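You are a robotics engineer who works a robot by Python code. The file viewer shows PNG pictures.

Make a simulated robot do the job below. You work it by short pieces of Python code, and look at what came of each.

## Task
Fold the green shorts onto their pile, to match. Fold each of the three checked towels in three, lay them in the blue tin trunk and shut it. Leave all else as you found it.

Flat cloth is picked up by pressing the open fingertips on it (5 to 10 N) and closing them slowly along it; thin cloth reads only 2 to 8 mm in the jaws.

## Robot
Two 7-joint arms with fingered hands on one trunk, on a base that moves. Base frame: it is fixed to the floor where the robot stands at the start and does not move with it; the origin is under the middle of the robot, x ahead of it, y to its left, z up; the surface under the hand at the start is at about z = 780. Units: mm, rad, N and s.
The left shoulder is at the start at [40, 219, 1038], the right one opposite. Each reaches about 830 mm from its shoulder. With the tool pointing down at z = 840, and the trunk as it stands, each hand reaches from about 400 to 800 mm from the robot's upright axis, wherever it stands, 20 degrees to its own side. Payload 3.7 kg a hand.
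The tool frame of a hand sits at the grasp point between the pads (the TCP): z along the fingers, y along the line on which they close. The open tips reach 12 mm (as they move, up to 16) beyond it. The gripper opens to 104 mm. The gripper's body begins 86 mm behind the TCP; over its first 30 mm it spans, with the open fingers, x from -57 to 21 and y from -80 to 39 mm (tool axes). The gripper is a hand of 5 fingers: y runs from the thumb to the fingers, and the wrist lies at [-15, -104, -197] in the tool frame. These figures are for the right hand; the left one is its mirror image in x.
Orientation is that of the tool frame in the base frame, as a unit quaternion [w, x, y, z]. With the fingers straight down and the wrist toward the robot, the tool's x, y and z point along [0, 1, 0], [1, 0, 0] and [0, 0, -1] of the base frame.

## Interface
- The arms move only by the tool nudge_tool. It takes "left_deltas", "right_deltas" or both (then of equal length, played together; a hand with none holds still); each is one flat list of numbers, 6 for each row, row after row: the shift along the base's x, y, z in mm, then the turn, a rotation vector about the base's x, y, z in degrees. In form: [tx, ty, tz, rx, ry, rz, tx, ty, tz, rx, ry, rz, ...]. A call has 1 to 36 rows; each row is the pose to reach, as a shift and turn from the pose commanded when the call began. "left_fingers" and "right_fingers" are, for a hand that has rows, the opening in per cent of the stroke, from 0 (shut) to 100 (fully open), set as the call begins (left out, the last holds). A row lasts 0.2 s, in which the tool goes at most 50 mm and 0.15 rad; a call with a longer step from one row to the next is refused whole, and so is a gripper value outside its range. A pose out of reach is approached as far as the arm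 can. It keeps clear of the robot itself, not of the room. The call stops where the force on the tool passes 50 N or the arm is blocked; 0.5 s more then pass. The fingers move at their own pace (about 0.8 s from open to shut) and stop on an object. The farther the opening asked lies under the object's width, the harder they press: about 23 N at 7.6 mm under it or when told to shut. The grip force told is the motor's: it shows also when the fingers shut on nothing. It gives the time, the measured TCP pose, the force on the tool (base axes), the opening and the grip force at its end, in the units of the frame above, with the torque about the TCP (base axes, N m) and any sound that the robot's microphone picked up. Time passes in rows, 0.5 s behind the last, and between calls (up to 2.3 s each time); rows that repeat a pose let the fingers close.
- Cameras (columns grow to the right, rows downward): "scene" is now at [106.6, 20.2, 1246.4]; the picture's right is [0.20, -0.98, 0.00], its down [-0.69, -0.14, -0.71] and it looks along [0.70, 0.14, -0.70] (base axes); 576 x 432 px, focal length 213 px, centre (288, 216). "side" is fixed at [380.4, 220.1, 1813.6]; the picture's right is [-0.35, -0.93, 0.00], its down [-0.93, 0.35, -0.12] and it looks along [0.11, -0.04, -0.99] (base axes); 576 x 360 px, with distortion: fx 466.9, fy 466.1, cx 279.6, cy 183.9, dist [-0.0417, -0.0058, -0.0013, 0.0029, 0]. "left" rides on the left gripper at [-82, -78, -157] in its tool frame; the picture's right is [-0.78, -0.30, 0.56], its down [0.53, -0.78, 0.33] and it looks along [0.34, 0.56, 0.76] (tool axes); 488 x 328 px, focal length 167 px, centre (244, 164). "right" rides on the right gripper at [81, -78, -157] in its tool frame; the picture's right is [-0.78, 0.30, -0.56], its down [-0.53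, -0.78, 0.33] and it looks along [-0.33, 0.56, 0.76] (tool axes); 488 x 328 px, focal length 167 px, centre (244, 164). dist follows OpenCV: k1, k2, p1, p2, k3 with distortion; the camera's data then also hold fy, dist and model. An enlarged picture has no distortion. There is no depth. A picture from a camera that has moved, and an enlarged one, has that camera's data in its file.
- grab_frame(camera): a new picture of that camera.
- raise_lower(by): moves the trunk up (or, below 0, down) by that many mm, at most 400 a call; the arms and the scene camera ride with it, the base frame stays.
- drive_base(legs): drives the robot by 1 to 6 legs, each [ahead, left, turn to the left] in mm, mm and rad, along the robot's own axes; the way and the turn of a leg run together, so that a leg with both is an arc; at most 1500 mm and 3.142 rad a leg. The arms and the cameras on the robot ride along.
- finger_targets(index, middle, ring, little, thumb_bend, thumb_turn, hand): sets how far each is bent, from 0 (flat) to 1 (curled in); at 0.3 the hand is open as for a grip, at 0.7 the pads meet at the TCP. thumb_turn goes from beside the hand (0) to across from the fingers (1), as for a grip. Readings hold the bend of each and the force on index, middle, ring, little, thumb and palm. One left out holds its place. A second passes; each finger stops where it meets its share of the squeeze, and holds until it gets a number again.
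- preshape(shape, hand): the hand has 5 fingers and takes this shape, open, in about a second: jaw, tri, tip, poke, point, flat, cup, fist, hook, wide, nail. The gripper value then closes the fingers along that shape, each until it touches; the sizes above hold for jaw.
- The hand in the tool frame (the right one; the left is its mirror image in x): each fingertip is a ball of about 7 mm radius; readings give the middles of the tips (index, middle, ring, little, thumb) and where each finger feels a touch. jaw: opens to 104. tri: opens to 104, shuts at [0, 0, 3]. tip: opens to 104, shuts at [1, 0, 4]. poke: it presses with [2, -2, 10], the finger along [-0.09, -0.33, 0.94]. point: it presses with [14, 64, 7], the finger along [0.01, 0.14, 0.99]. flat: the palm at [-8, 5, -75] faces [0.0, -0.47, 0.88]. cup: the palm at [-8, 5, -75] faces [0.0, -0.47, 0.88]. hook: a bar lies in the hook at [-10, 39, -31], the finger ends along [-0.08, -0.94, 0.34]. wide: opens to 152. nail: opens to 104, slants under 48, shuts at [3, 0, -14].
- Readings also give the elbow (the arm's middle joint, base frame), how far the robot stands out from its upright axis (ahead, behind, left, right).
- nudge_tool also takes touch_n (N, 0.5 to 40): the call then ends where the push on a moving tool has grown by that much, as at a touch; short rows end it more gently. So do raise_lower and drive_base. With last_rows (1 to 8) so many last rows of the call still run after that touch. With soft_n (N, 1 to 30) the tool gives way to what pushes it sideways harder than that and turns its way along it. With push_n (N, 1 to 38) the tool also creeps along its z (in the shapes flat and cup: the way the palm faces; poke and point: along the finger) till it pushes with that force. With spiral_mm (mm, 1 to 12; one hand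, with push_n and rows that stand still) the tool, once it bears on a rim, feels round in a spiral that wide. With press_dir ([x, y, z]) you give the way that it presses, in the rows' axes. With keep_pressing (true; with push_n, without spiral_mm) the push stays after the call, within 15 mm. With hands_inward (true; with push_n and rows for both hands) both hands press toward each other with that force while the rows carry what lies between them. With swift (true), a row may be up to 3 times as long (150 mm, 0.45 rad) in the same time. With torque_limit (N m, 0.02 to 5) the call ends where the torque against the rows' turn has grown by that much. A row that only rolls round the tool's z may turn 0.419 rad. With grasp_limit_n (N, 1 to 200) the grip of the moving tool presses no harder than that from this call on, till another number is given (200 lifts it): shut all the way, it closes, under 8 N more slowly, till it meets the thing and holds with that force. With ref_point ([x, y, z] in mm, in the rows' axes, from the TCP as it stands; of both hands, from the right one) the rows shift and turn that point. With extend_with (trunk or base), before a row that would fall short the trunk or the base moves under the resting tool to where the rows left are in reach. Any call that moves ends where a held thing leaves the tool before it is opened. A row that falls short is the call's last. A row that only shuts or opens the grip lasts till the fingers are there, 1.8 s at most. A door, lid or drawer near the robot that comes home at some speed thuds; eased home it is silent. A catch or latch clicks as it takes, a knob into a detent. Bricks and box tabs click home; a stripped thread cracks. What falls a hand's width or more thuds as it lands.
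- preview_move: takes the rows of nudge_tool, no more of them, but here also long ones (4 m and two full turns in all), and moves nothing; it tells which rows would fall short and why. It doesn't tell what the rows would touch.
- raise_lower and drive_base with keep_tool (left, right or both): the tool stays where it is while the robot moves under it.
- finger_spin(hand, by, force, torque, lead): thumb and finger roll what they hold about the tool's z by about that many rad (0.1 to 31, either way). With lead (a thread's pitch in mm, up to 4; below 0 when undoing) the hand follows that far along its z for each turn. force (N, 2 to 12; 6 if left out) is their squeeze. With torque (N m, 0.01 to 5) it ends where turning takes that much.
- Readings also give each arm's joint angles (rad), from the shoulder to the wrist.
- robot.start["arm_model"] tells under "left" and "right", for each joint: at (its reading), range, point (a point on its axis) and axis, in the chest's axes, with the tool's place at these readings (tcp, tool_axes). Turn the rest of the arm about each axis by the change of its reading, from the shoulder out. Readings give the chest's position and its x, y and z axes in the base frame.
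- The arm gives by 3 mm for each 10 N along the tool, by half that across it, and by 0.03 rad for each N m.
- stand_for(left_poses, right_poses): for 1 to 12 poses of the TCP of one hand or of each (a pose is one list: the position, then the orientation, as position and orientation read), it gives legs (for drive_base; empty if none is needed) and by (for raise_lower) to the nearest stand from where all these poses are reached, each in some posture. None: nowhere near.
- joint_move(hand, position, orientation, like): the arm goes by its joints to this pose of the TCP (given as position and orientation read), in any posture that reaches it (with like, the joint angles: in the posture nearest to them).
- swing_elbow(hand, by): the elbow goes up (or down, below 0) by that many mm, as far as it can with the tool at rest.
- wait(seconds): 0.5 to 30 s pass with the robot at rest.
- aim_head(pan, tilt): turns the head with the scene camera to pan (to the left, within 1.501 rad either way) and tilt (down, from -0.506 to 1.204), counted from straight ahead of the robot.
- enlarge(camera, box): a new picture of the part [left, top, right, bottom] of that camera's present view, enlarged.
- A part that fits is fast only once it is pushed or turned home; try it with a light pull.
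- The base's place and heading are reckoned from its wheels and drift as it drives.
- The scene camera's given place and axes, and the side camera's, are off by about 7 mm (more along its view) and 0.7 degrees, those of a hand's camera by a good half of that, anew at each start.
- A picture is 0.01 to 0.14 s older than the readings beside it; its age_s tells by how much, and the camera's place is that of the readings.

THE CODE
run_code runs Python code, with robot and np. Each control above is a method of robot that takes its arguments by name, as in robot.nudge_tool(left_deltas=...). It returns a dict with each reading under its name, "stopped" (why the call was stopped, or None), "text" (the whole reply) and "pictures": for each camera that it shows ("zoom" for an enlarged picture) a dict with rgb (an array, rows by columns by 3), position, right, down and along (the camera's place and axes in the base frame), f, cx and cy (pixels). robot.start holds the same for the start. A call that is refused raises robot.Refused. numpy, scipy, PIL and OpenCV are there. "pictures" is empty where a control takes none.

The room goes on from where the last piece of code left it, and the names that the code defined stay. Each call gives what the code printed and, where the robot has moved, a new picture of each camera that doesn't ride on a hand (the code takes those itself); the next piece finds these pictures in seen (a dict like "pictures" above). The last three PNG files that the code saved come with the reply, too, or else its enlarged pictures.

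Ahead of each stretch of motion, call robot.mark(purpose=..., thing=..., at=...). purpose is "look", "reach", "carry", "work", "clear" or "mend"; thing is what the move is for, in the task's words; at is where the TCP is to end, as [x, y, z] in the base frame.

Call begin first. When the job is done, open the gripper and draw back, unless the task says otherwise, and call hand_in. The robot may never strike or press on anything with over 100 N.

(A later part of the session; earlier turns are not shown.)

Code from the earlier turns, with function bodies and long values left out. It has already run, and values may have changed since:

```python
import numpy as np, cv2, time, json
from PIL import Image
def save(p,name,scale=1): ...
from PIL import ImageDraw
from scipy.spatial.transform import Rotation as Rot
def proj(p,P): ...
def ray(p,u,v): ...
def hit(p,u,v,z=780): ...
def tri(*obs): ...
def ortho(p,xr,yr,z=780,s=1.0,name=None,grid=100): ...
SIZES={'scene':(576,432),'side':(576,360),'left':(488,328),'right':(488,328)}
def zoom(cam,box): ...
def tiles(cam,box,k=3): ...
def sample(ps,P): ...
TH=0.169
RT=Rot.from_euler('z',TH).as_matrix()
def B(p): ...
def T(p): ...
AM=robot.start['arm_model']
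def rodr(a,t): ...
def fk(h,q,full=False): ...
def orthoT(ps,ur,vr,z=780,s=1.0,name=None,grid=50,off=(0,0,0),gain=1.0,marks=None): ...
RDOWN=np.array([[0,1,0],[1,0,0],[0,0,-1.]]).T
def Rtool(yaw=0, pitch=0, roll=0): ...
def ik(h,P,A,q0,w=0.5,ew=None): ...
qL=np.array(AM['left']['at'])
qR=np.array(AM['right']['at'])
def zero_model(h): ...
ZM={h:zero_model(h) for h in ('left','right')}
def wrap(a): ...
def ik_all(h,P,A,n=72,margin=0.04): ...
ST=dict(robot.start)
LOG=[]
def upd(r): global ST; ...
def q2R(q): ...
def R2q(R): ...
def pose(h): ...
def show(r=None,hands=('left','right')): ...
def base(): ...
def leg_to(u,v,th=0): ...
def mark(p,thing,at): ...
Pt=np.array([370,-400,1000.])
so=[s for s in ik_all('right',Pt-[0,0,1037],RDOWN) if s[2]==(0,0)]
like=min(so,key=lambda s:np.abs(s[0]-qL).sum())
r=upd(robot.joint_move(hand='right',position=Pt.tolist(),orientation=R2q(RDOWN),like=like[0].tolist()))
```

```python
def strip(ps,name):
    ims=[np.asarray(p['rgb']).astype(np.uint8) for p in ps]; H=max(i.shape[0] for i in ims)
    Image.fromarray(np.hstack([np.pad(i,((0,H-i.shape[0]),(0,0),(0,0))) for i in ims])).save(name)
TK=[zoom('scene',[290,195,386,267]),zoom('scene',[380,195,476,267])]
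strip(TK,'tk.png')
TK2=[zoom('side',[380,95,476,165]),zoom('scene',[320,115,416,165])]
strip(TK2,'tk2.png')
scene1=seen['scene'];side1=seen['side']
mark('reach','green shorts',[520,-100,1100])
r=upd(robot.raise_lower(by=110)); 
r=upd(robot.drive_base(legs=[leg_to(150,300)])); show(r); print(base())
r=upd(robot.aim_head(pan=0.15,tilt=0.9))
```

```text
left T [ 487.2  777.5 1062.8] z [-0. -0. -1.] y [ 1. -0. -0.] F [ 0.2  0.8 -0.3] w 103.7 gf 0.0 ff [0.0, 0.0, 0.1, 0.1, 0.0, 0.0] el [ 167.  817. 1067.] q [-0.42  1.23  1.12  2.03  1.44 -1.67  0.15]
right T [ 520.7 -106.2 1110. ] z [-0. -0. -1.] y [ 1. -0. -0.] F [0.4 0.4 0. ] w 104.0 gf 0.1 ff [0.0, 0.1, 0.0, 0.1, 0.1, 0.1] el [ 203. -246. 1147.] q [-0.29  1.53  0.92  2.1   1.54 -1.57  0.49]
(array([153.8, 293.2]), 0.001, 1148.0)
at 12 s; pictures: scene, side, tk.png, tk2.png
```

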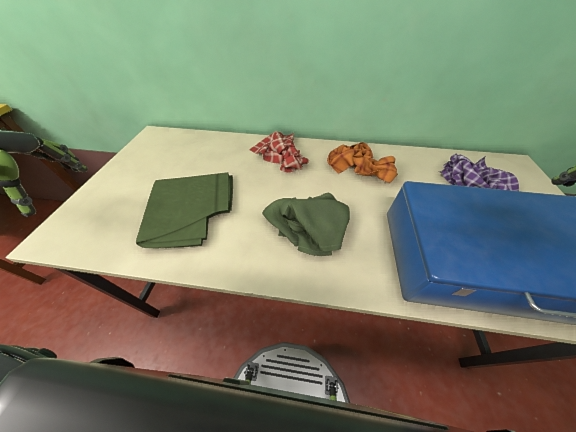

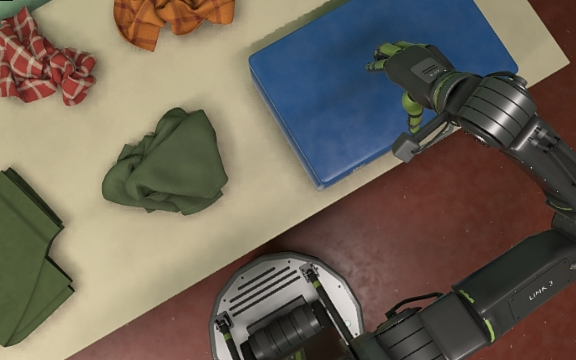

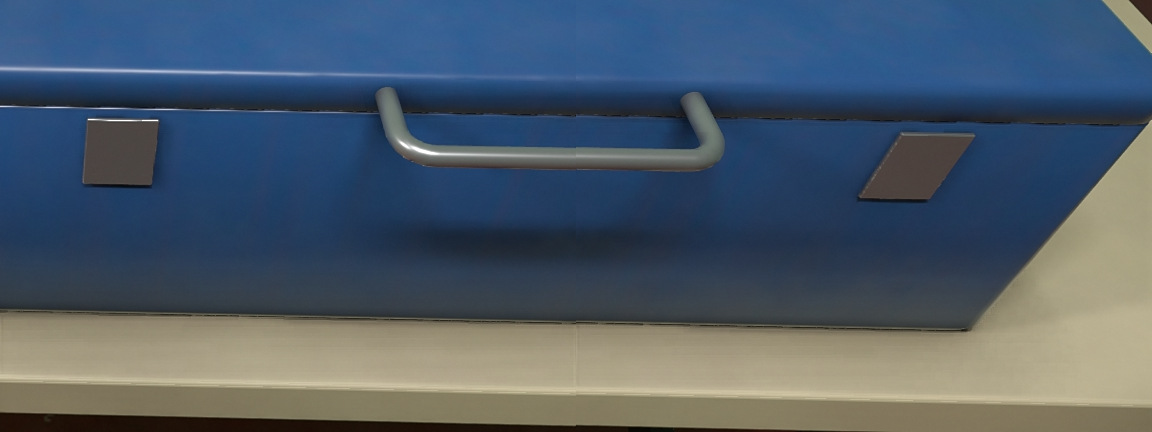

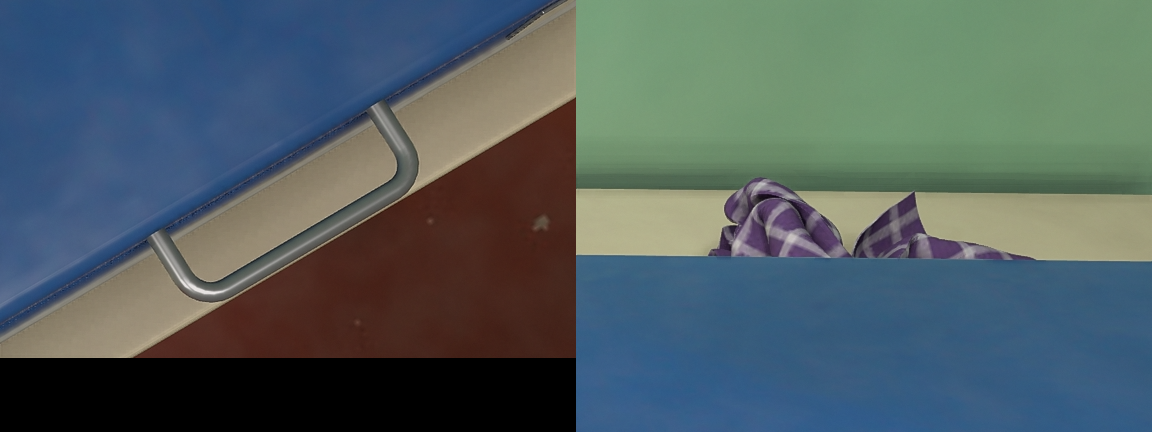

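```python
P_pile=tiles('scene',[125,160,245,260],4)
orthoT(P_pile,(450,920),(500,950),z=795,s=2,name='a.png',gain=1.4)
P_sh=tiles('scene',[255,185,360,262],5)
strip([zoom('scene',[252,182,360,263]),zoom('scene',[125,165,245,255])],'b.png')
P_all=tiles('scene',[0,110,576,345],3)
orthoT(P_all,(380,1250),(-650,1200),s=0.75,name='c.png',grid=100)
```

```text
at 12 s; pictures: a.png, b.png, c.png
```

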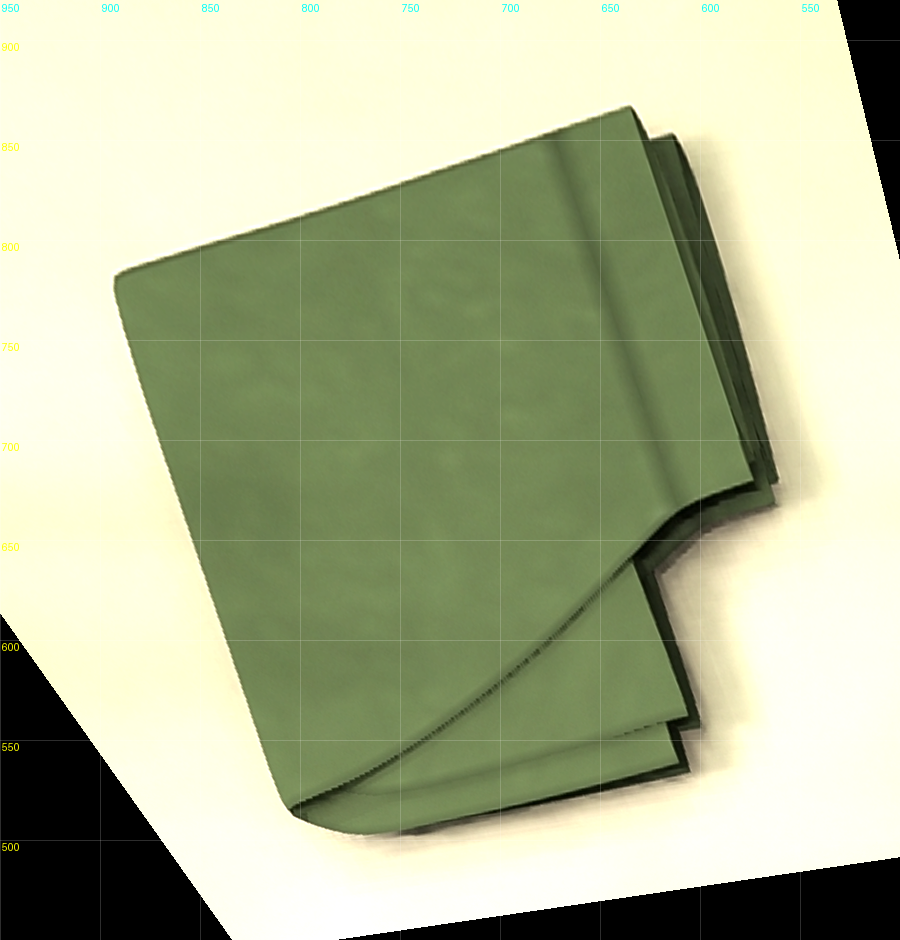

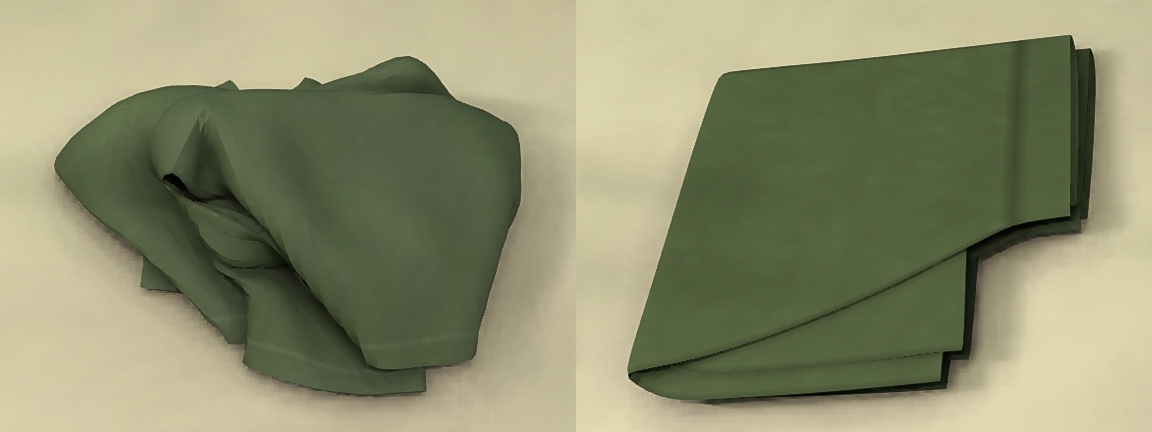

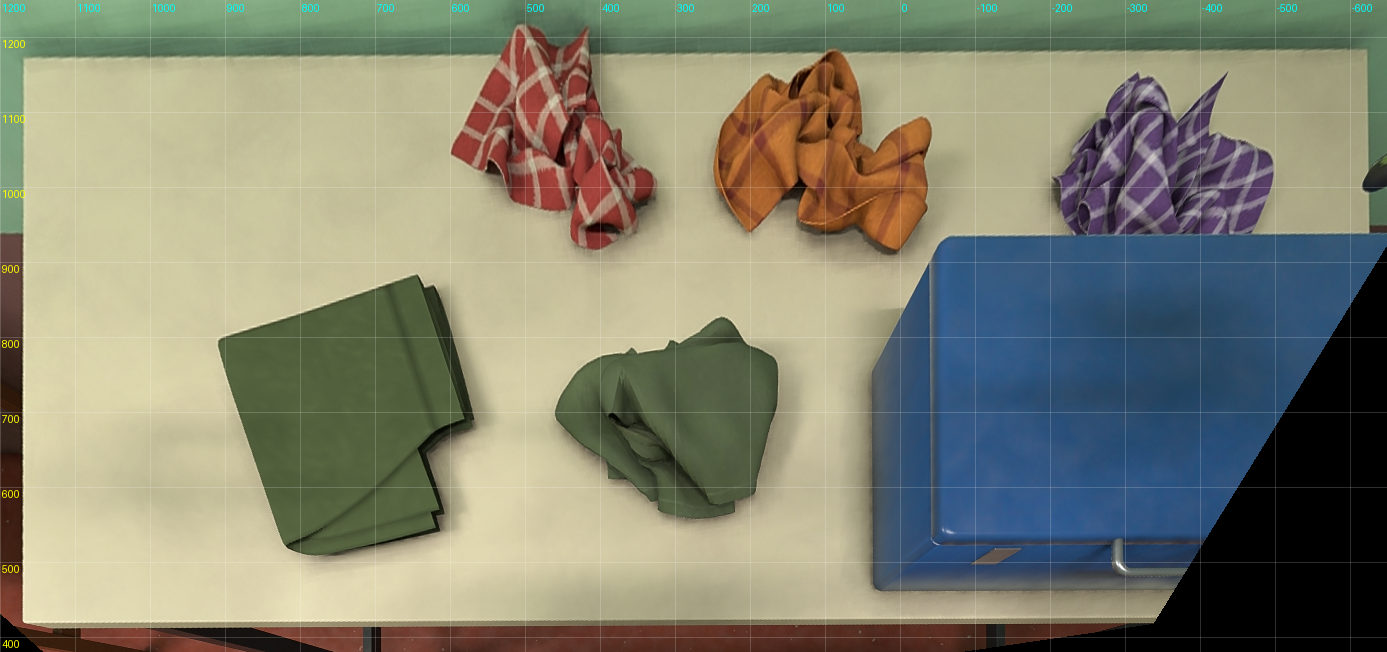

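```python
def enh(a,lo=None,hi=None):
    g=np.asarray(a).astype(np.uint8); lab=cv2.cvtColor(g,cv2.COLOR_RGB2LAB); lab[...,0]=cv2.createCLAHE(3.0,(4,4)).apply(lab[...,0]); return cv2.cvtColor(lab,cv2.COLOR_LAB2RGB)
def virt(cam,Pc,half,n=700,k=None,en=False,ref=None):
    """sharp upright virtual view of table-frame point Pc, +-half mm. returns a picture dict"""
    p=ref if ref is not None else robot.grab_frame(camera=cam)['pictures'][cam]
    o=np.asarray(p['position']);d=B(Pc)-o;L=np.linalg.norm(d);al=d/L
    up=np.array([0,0,1.]) if abs(al[2])<0.93 else B([1,0,0])
    rt=np.cross(al,up);rt/=np.linalg.norm(rt);dn=np.cross(al,rt);f=n/2*L/half
    g=(np.arange(n)+.5-n/2)/f;X,Y=np.meshgrid(g,g);P=o+100*(al+X[...,None]*rt+Y[...,None]*dn)
    uv=proj(p,P[::20,::20].reshape(-1,3));W,H=SIZES[cam]
    uv=uv[(uv[:,0]>-30)&(uv[:,0]<W+30)&(uv[:,1]>-30)&(uv[:,1]<H+30)]
    box=[uv[:,0].min()-4,uv[:,1].min()-4,uv[:,0].max()+6,uv[:,1].max()+6]
    if k is None: k=float(np.clip(f/p['f'],1.5,6))
    im=sample(tiles(cam,box,k),P)
    if en: im=enh(im)
    return dict(position=o,right=rt,down=dn,along=al,f=f,cx=n/2,cy=n/2,rgb=im)
def ticks(p,step=100):
    I=Image.fromarray(np.asarray(p['rgb']).astype(np.uint8));D=ImageDraw.Draw(I,'RGBA')
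    for a in range(0,I.width,step): D.line([(a,0),(a,8)],fill=(255,255,0,255));D.text((a+2,8),str(a),fill=(255,255,0,255))
    for a in range(step,I.height,step): D.line([(0,a),(8,a)],fill=(255,255,0,255));D.text((10,a-4),str(a),fill=(255,255,0,255))
    for a in range(step,I.width,step):
        for b in range(step,I.height,step): D.line([(a-3,b),(a+3,b)],fill=(255,255,0,150));D.line([(a,b-3),(a,b+3)],fill=(255,255,0,150))
    return np.array(I)
def vsave(ps,name): strip([dict(rgb=ticks(p)) for p in ps],name)
c=[670,305,800]
va=virt('side',c,170,en=True);vb=virt('scene',c,170,en=True);vsave([va,vb],'a.png')
vc=virt('right',c,170,en=True);vd=virt('left',c,170,en=True);vsave([vc,vd],'b.png')
```

```text
at 12 s; pictures: a.png, b.png
```

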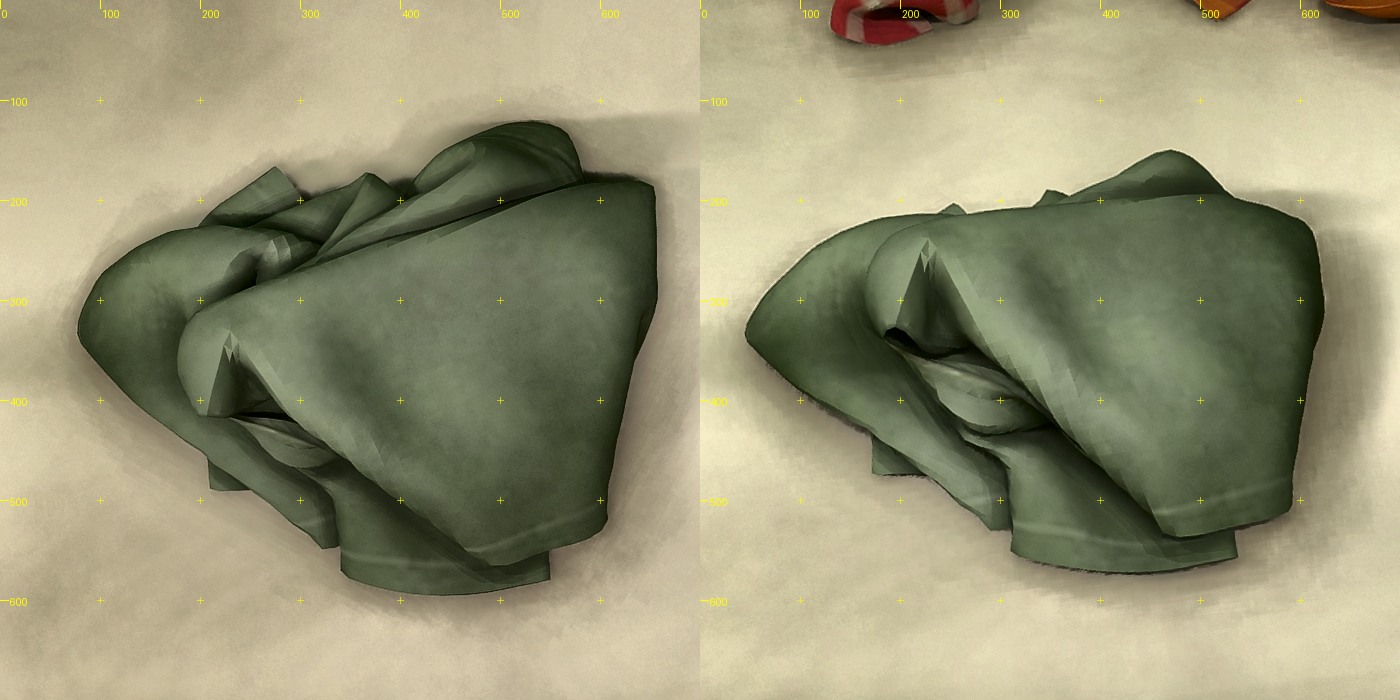

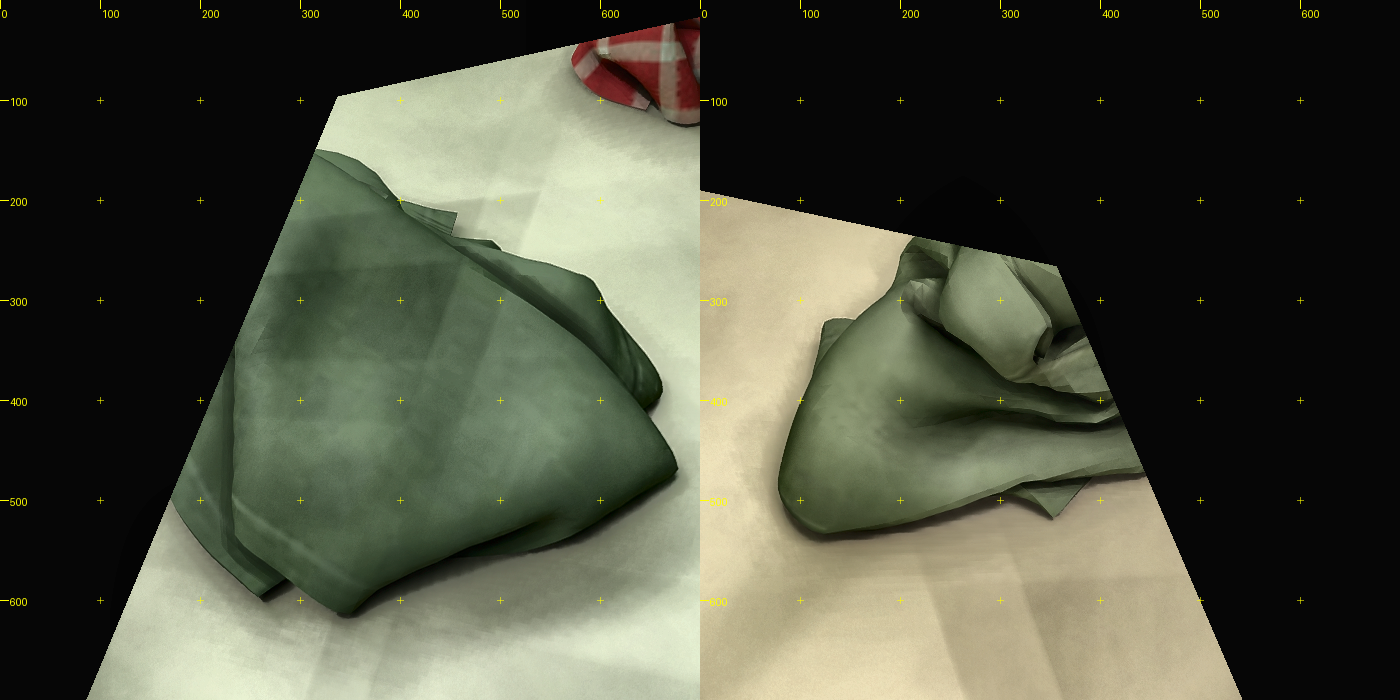

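```python
va2=virt('side',[745,325,790],70,en=True);vc2=virt('right',[745,325,790],70,en=True);vsave([va2,vc2],'a.png')
print(T(tri((va,275,168),(vb,253,204),(vc,457,212))[0]),tri((va,275,168),(vb,253,204),(vc,457,212))[1])
print(T(tri((va,370,174),(vb,347,191))[0]),T(tri((va,210,489),(vb,172,473),(vd,352,519))[0]),T(tri((va,230,340),(vb,227,245))[0]),T(tri((va,606,522),(vb,591,510),(vc,348,616))[0]))
vsave([virt('side',[610,330,790],80,en=True),virt('scene',[610,330,790],80,en=True)],'b.png')
```

```text
[767.13922778 349.65104777 801.3       ] [7.2, 6.5, 3.6]
[754.92838632 299.49025281 819.2       ] [610.75956286 383.23200072 784.1       ] [654.68091953 351.69528516 891.2       ] [587.85472685 190.13353235 787.6       ]
at 12 s; pictures: a.png, b.png
```

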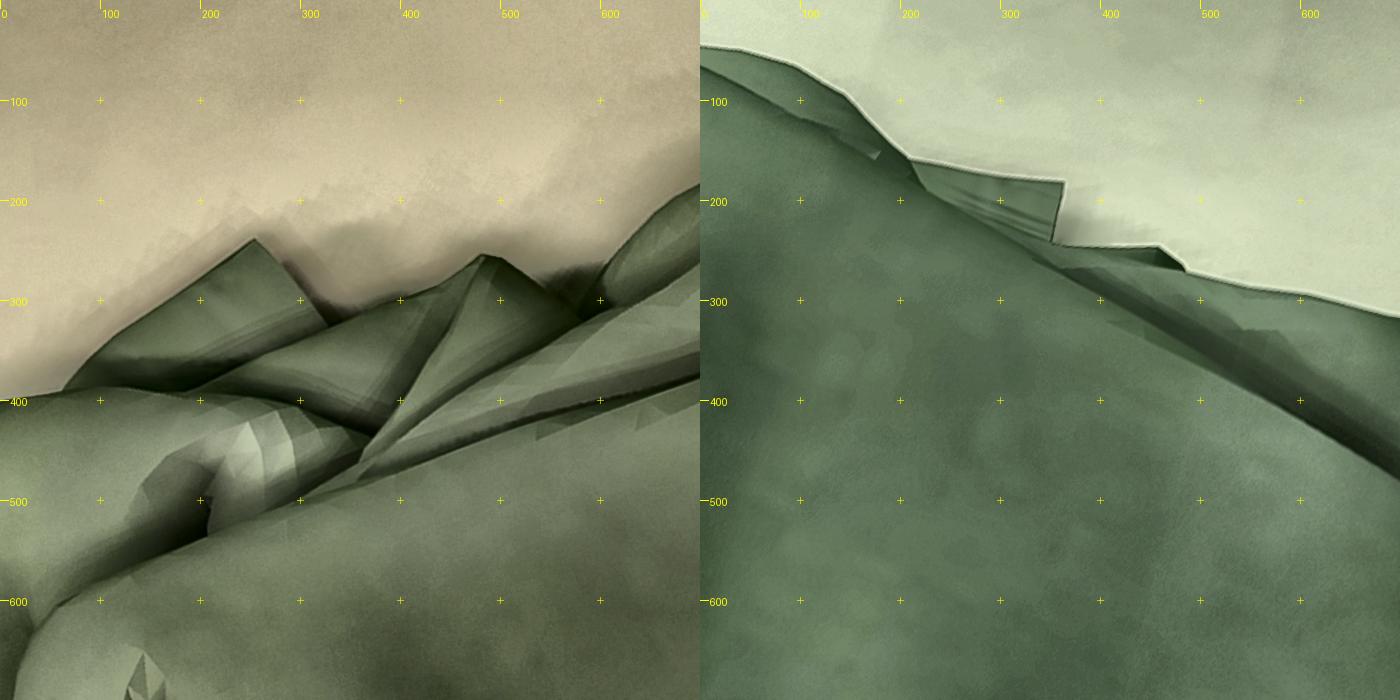

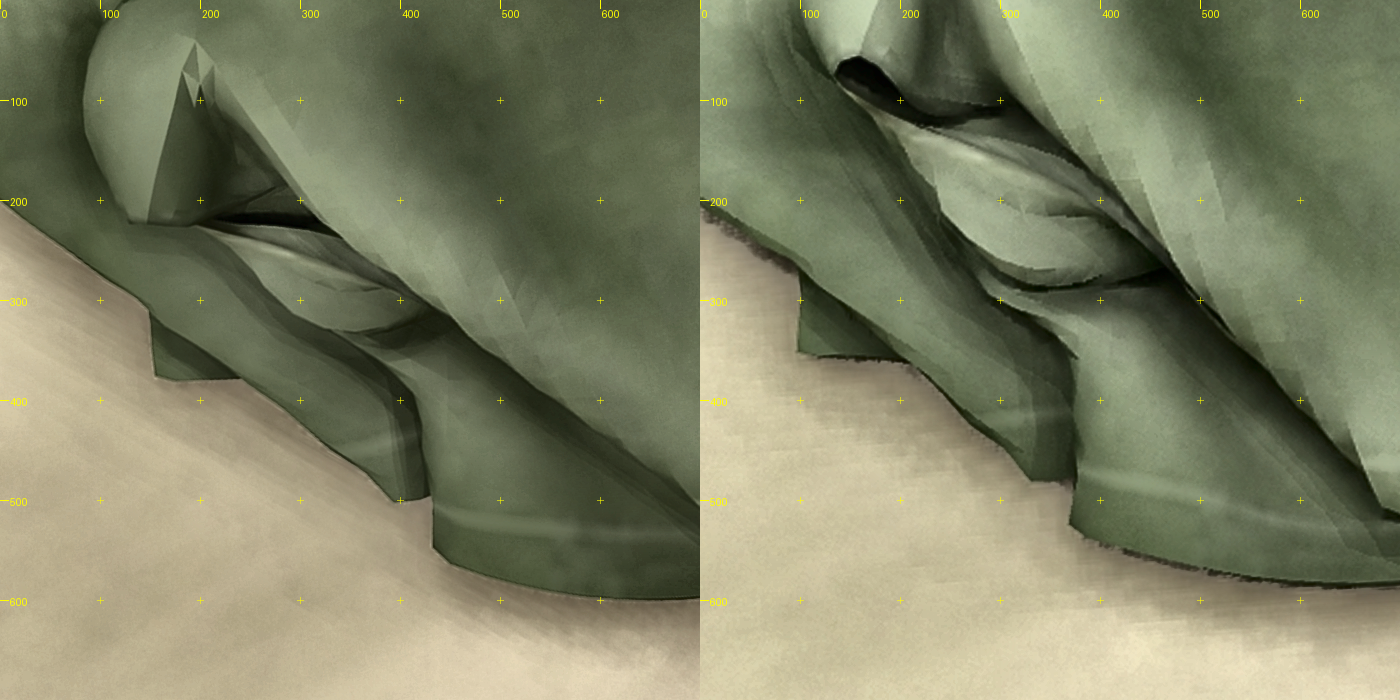

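```python
from scipy.interpolate import PchipInterpolator, CubicSpline
from scipy.spatial.transform import Slerp
def plan(wps,step=40,rstep=0.12,n=None,ease=True,lin=False):
    """wps: dict hand-> list of (P,R) (R None keeps). Same count for both hands. returns dict hand->list of (P,R) rows"""
    hs=list(wps);K=len(wps[hs[0]]);Ps={};Rs={}
    for h in hs:
        P,A=pose(h);Ps[h]=[P];Rs[h]=[A]
        for p,a in wps[h]:
            Ps[h].append(np.array(p,float) if p is not None else Ps[h][-1]);Rs[h].append(a if a is not None else Rs[h][-1])
    seg=[max(1e-3,*[max(np.linalg.norm(Ps[h][i+1]-Ps[h][i])/step,Rot.from_matrix(Rs[h][i+1]@Rs[h][i].T).magnitude()/rstep) for h in hs]) for i in range(K)]
    s=np.r_[0,np.cumsum(seg)];ss=np.linspace(0,s[-1],400);D={}
    for h in hs:
        Pp=np.array(Ps[h])
        p=np.stack([np.interp(ss,s,Pp[:,k]) for k in range(3)],1) if (lin or K==1) else PchipInterpolator(s,Pp)(ss)
        D[h]=(p,Slerp(s,Rot.from_matrix(np.array(Rs[h])))(ss))
    ds=np.max([np.maximum(np.linalg.norm(np.diff(D[h][0],axis=0),axis=1)/step,(D[h][1][1:]*D[h][1][:-1].inv()).magnitude()/rstep) for h in hs],0)+1e-9
    L=np.r_[0,np.cumsum(ds)]
    N=n or max(1,int(np.ceil(L[-1]+(1.6 if ease and L[-1]>1 else 0))))
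    w=np.ones(N)
    if ease and N>=3: w[0]=0.45;w[-1]=0.35
    if ease and N>=5: w[1]=0.85;w[-2]=0.75
    t=np.interp(np.cumsum(w)/w.sum()*L[-1],L,ss);out={}
    for h in hs:
        sl=Slerp(ss,D[h][1])(np.clip(t,0,ss[-1])).as_matrix()
        out[h]=[(np.array([np.interp(x,ss,D[h][0][:,k]) for k in range(3)]),sl[i]) for i,x in enumerate(t)]
    return out
def deltas(h,rows):
    P0,A0=pose(h);d=[]
    for p,a in rows: d+=list(B(p-P0))+list(B(Rot.from_matrix(a@A0.T).as_rotvec(degrees=True)))
    return [round(float(x),2) for x in d]
def run(rows,fl=None,fr=None,quiet=False,**kw):
    N=len(next(iter(rows.values())))
    for i in range(0,N,36):
        a={h+'_deltas':deltas(h,rows[h][i:i+36]) for h in rows}
        if fl is not None: a['left_fingers']=fl
        if fr is not None: a['right_fingers']=fr
        r=upd(robot.nudge_tool(**a,**kw))
        if r.get('stopped'): break
    if not quiet: show(r,tuple(rows))
    extra=[l for l in r['text'].split('\n') if not any(l.startswith(k) for k in ('left_','right_','time_s','trunk travel','robot x','stands out','chest','head pan'))]
    if extra and not quiet: print(extra)
    return r
def go(left=None,right=None,fl=None,fr=None,step=40,rstep=0.12,n=None,lin=False,ease=True,hold=0,pre=False,**kw):
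    w={h:v for h,v in (('left',left),('right',right)) if v is not None}
    rows=plan(w,step,rstep,n,ease,lin)
    for h in rows: rows[h]+= [rows[h][-1]]*hold
    if pre:
        N=len(next(iter(rows.values()))); idx=np.unique(np.linspace(0,N-1,min(N,36)).round().astype(int))
        print(N,'rows:',robot.preview_move(**{h+'_deltas':deltas(h,[rows[h][i] for i in idx]) for h in rows})['text']); return rows
    return run(rows,fl,fr,**kw)
def tips(h):
    P,A=pose(h); return P+np.array(ST[h+'_fingertips'])@A.T
def chestT(P,A):
    C=np.array(ST['chest axes']).T; return C.T@(B(P)-np.array(ST['chest position'])),C.T@RT@A
def reach(h,P,A,dbase=(0,0,0)):
    p,a=chestT(np.array(P,float)-dbase,A); so=[s for s in ik_all(h,p,a) if s[2][1]==0]
    return (len(so),round(min(s[1][2] for s in so)+ST['chest position'][2]+dbase[2]),round(max(s[1][2] for s in so)+ST['chest position'][2]+dbase[2])) if so else None
print(reach('left',[765,350,790],Rtool(-10)))
wp=[([700,480,990],Rtool(-5)),([768,350,880],Rtool(-10))]
go(left=wp,pre=True)
mark('reach','green shorts',wp[-1][0])
r=go(left=wp,fl=36); print(tips('left').round(1), r['pictures'].keys())
vsave([virt('side',[760,350,810],130),virt('scene',[760,350,830],130)],'a.png')
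vsave([virt('left',[760,350,830],130),virt('right',[760,350,830],130)],'b.png')
```

```text
(33, 908, 1184)
16 rows: every row is in reach
left fingertips at the last pose, as now bent (base frame): [[757.0, 468.0, 877.0], [758.0, 485.0, 876.0], [759.0, 502.0, 880.0], [756.0, 517.0, 899.0], [640.0, 475.0, 878.0]]
left T [769.6 350.2 879.1] z [ 0.    0.01 -1.  ] y [ 0.98 -0.17  0.  ] F [ 0.3  0.8 -0.3] w 37.6 gf 0.1 ff [0.0, 0.1, 0.0, 0.0, 0.0, 0.0] el [461. 575. 994.] q [ 1.    0.25 -0.87  1.38  0.51 -1.38  0.6 ]
["left joints allow a turn about the tool's z of: [1.396, -1.571]"]
[[794.5 340.2 875.3]
 [797.3 356.7 875.3]
 [801.3 372.2 878.6]
 [804.5 387.5 891.1]
 [743.8 354.8 876.7]] dict_keys([])
at 18 s; pictures: scene, side, a.png, b.png
```

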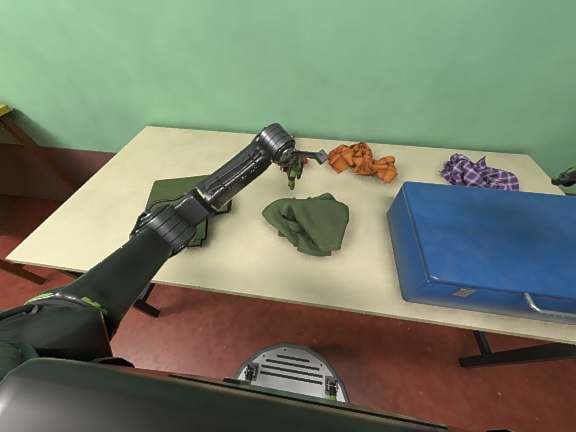

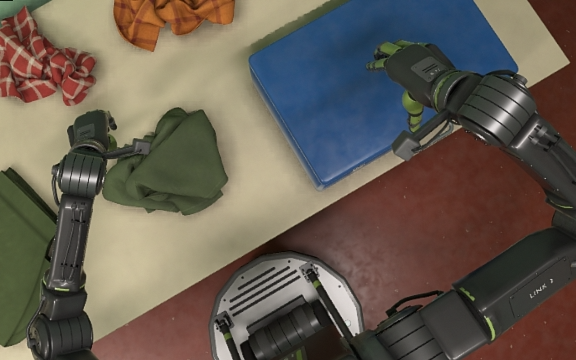

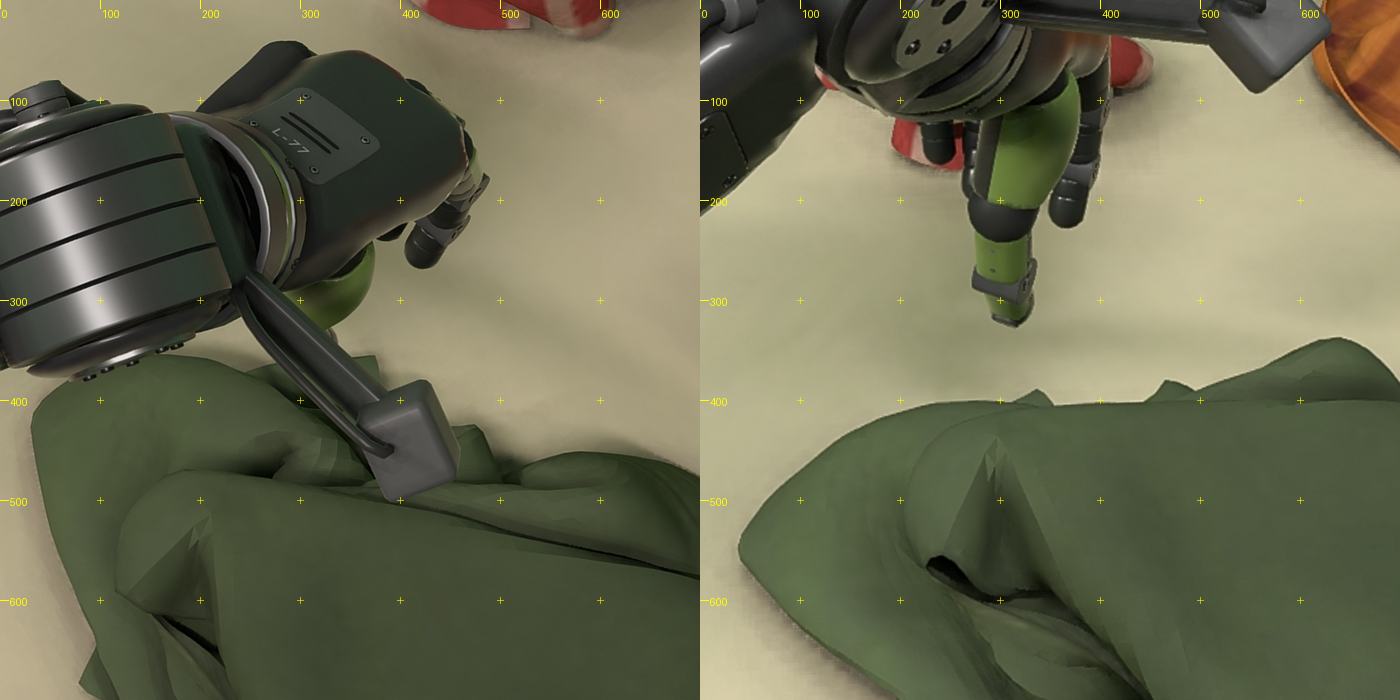

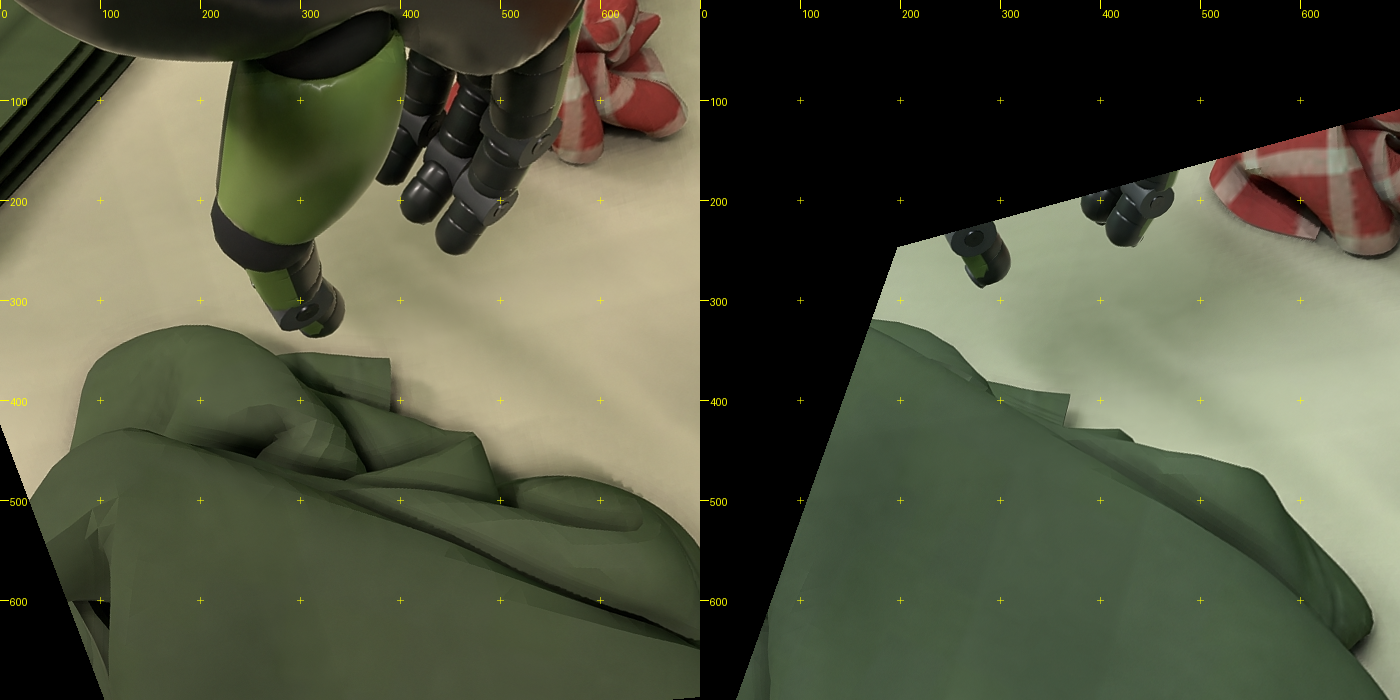

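```python
V={'side':virt('side',[760,350,810],130),'scene':virt('scene',[760,350,830],130),'left':virt('left',[760,350,830],130),'right':virt('right',[760,350,830],130)}
tp=tips('left')
obs={'side':{0:(423,252)},'scene':{4:(310,306),0:(367,211)},'left':{4:(322,312),0:(458,232),1:(420,203)},'right':{4:(288,265),0:(425,228)}}
offs={}
for c in V:
    e=[]
    for i,uv in obs[c].items():
        pr=proj(V[c],B(tp[i]));e.append(pr-uv);print(c,i,pr.round(),uv)
    offs[c]=np.mean(e,0)
pts={'side':(376,356),'scene':(337,390),'left':(390,358),'right':(370,394)}
X,e=tri(*[(V[c],*(np.array(pts[c])+offs[c])) for c in V]);print(T(X),e)
X,e=tri(*[(V[c],*(np.array(pts[c]))) for c in V]);print(T(X),e)
pts={'side':(472,425),'scene':(467,381),'left':(472,432),'right':(420,430)}
X,e=tri(*[(V[c],*(np.array(pts[c])+offs[c])) for c in V]);print(T(X),e)
```

```text
side 0 [422. 216.] (423, 252)
scene 4 [332. 288.] (310, 306)
scene 0 [385. 198.] (367, 211)
left 4 [303. 306.] (322, 312)
left 0 [442. 229.] (458, 232)
left 1 [406. 199.] (420, 203)
right 4 [306. 263.] (288, 265)
right 0 [441. 229.] (425, 228)
[778.79730888 350.19798926 797.3       ] [1.0, 1.3, 1.7, 0.6]
[772.47911611 348.84136105 797.8       ] [7.8, 7.5, 8.9, 3.5]
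[761.59276413 301.09214806 825.2       ] [1.6, 2.2, 1.5, 1.7]
at 18 s; pictures: 137_zoom.png, 138_zoom.png, 139_zoom.png
```

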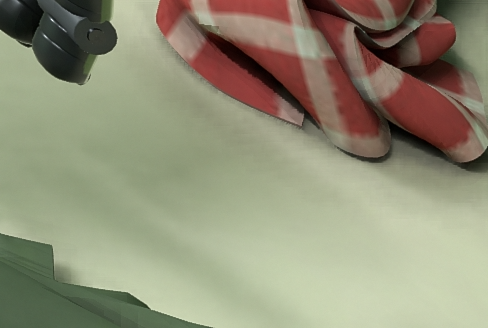

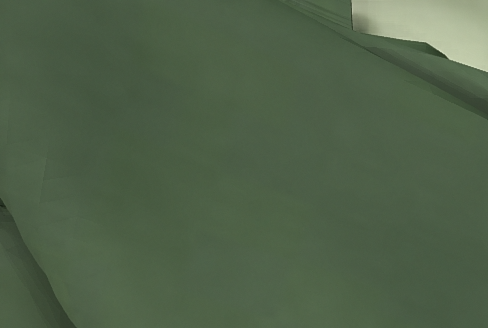

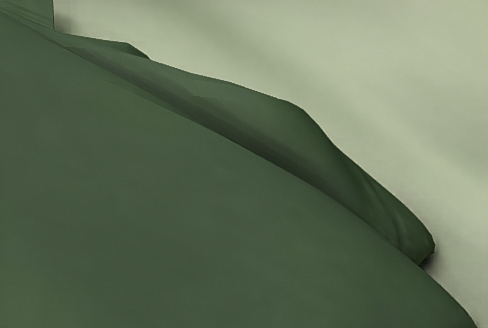

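```python
CAL=[]  # (cam, picture pose, pixel, true table point)
for c in V:
    for i,uv in obs[c].items(): CAL.append((c,{k:v for k,v in V[c].items() if k!='rgb'},uv,tp[i].copy(),dict(ST)))
mark('reach','green shorts',[779,355,790])
r=go(left=[([779,355,806],Rtool(-10))],step=25)
r=go(left=[([779,355,778],Rtool(-10))],step=4,ease=False,touch_n=4)
print(tips('left').round(1))
vsave([virt('left',[770,350,795],70),virt('right',[770,350,800],70)],'b.png')
```

```text
left T [779.  353.3 806.4] z [ 0. -0. -1.] y [ 0.98 -0.18  0.  ] F [-0.6  0.7 -0.4] w 37.6 gf 0.0 ff [0.0, 0.1, 0.1, 0.1, 0.0, 0.1] el [448. 569. 969.] q [ 0.91  0.23 -0.89  1.23  0.46 -1.18  0.57]
["left joints allow a turn about the tool's z of: [1.222, -1.396]"]
STOPPED: stopped in row 6 (left hand): the force on the tool changed by as much as was asked; the commanded pose now lies on the row's line, as far along as the tool got
left T [778.7 354.9 794.4] z [ 0. -0. -1.] y [ 0.98 -0.18  0.  ] F [-0.3  0.2  1.6] w 36.5 gf 0.0 ff [0.1, 0.1, 0.0, 0.0, 0.0, 0.1] el [447. 566. 964.] q [ 0.9   0.22 -0.89  1.22  0.44 -1.16  0.57]
["left joints allow a turn about the tool's z of: [1.222, -1.222]", "stopped in row 6 (left hand): the force on the tool changed by as much as was asked; the commanded pose now lies on the row's line, as far along as the tool got"]
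[[803.6 344.7 790.6]
 [806.4 361.2 790.5]
 [810.4 376.7 793.7]
 [813.7 392.1 806.1]
 [752.2 359.5 791.8]]
at 21 s; pictures: scene, side, b.png
```

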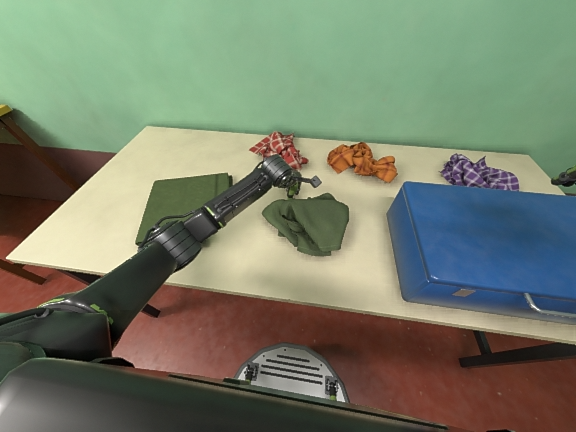

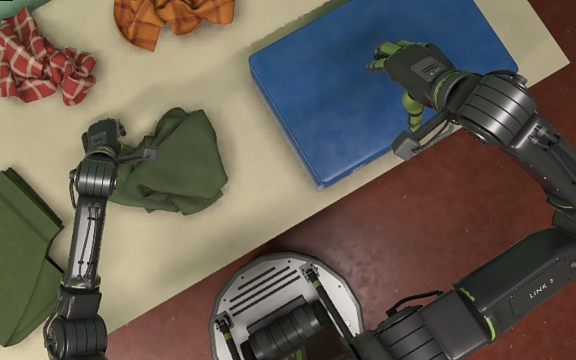

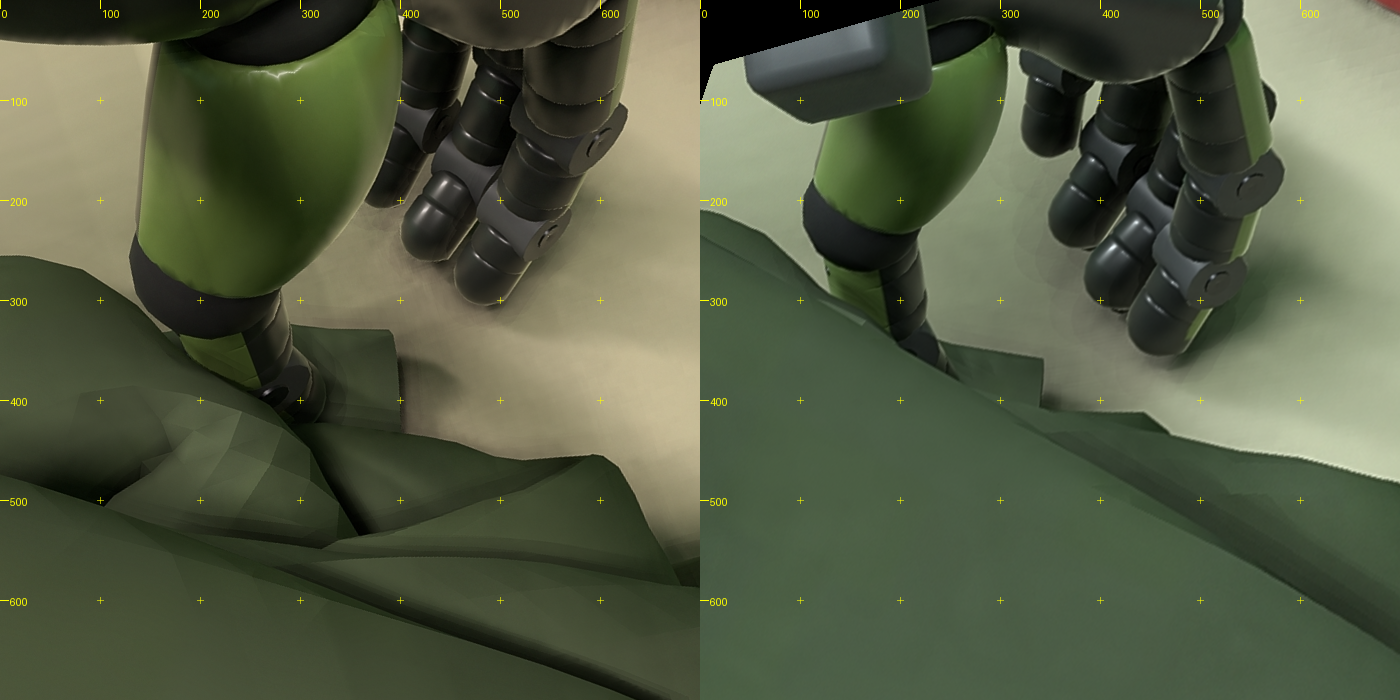

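```python
def still(hs,n): return {h:[pose(h)]*n for h in hs}
r=run(still(['left'],2),push_n=6)
r=run(still(['left'],5),fl=0,push_n=6,grasp_limit_n=7.5)
print(tips('left').round(1),ST['time_s'])
vsave([virt('left',[770,350,795],70),virt('right',[770,350,800],70)],'b.png')
```

```text
left T [778.2 354.3 793.2] z [-0.01 -0.   -1.  ] y [ 0.98 -0.18 -0.01] F [ 0.4 -0.1  4.7] w 36.4 gf 0.0 ff [0.0, 0.0, 0.0, 0.1, 0.1, 0.0] el [444. 568. 963.] q [ 0.9   0.22 -0.89  1.21  0.46 -1.16  0.56]
["left joints allow a turn about the tool's z of: [1.222, -1.222]"]
left T [778.5 354.6 795.5] z [-0.01 -0.   -1.  ] y [ 0.98 -0.18 -0.01] F [-2.3  0.8  6.1] w 0.1 gf 7.4 ff [0.1, 0.0, 0.1, 0.1, 0.0, 0.0] el [447. 567. 963.] q [ 0.9   0.22 -0.89  1.21  0.46 -1.16  0.56]
["left joints allow a turn about the tool's z of: [1.222, -1.222]"]
[[780.4 348.  792. ]
 [784.2 366.3 791.3]
 [783.6 382.7 794.3]
 [787.7 396.4 807.7]
 [767.6 355.9 792.1]] 24.1
at 24 s; pictures: scene, side, b.png
```

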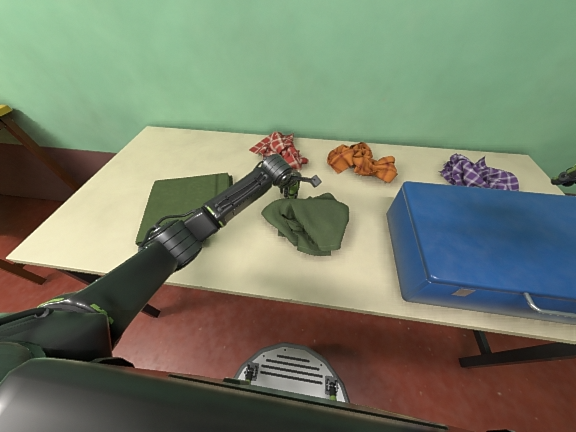

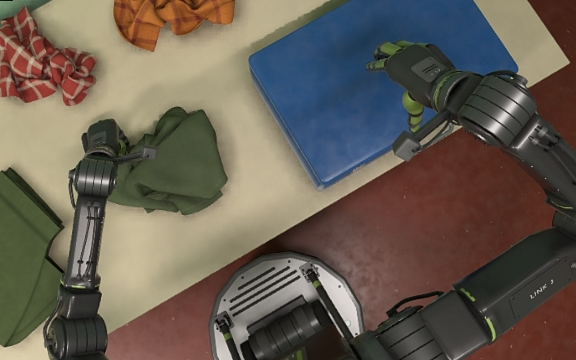

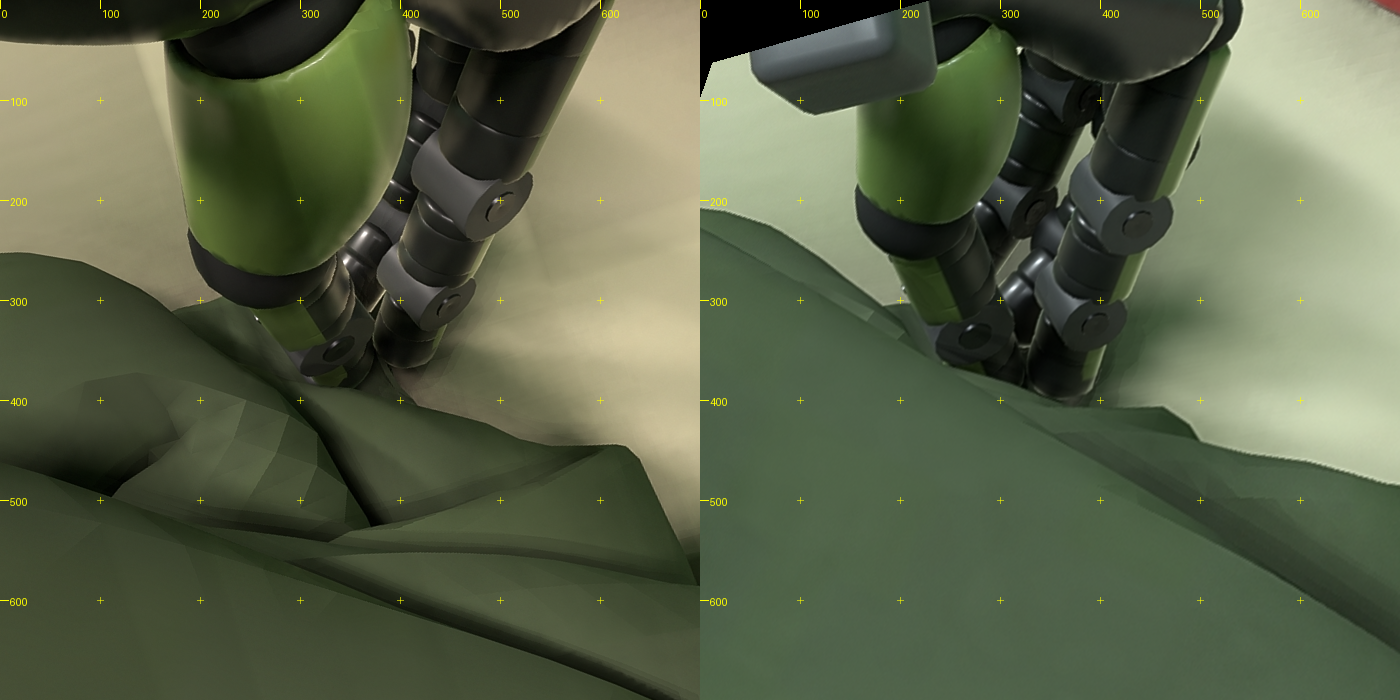

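```python
mark('work','green shorts',[775,355,860])
P,A=pose('left')
rows={'left':[(P,A),(P+[0,0,3],A),(P+[0,0,12],A),(P+[0,0,28],A),(P+[0,0,48],A),(P+[0,0,60],A)]}
r=run(rows,fl=0,grasp_limit_n=200)
P,A=pose('left')
vsave([virt('left',P,70),virt('right',P-[0,0,10],70)],'b.png')
```

```text
left T [778.8 356.  850.9] z [-0.01 -0.   -1.  ] y [ 0.98 -0.17 -0.01] F [ 0.2 -1.   0.4] w 0.1 gf 22.7 ff [0.0, 0.1, 0.1, 0.0, 0.0, 0.0] el [455. 572. 980.] q [ 0.96  0.24 -0.85  1.3   0.5  -1.3   0.56]
["left joints allow a turn about the tool's z of: [1.222, -1.396]"]
at 26 s; pictures: scene, side, b.png
```

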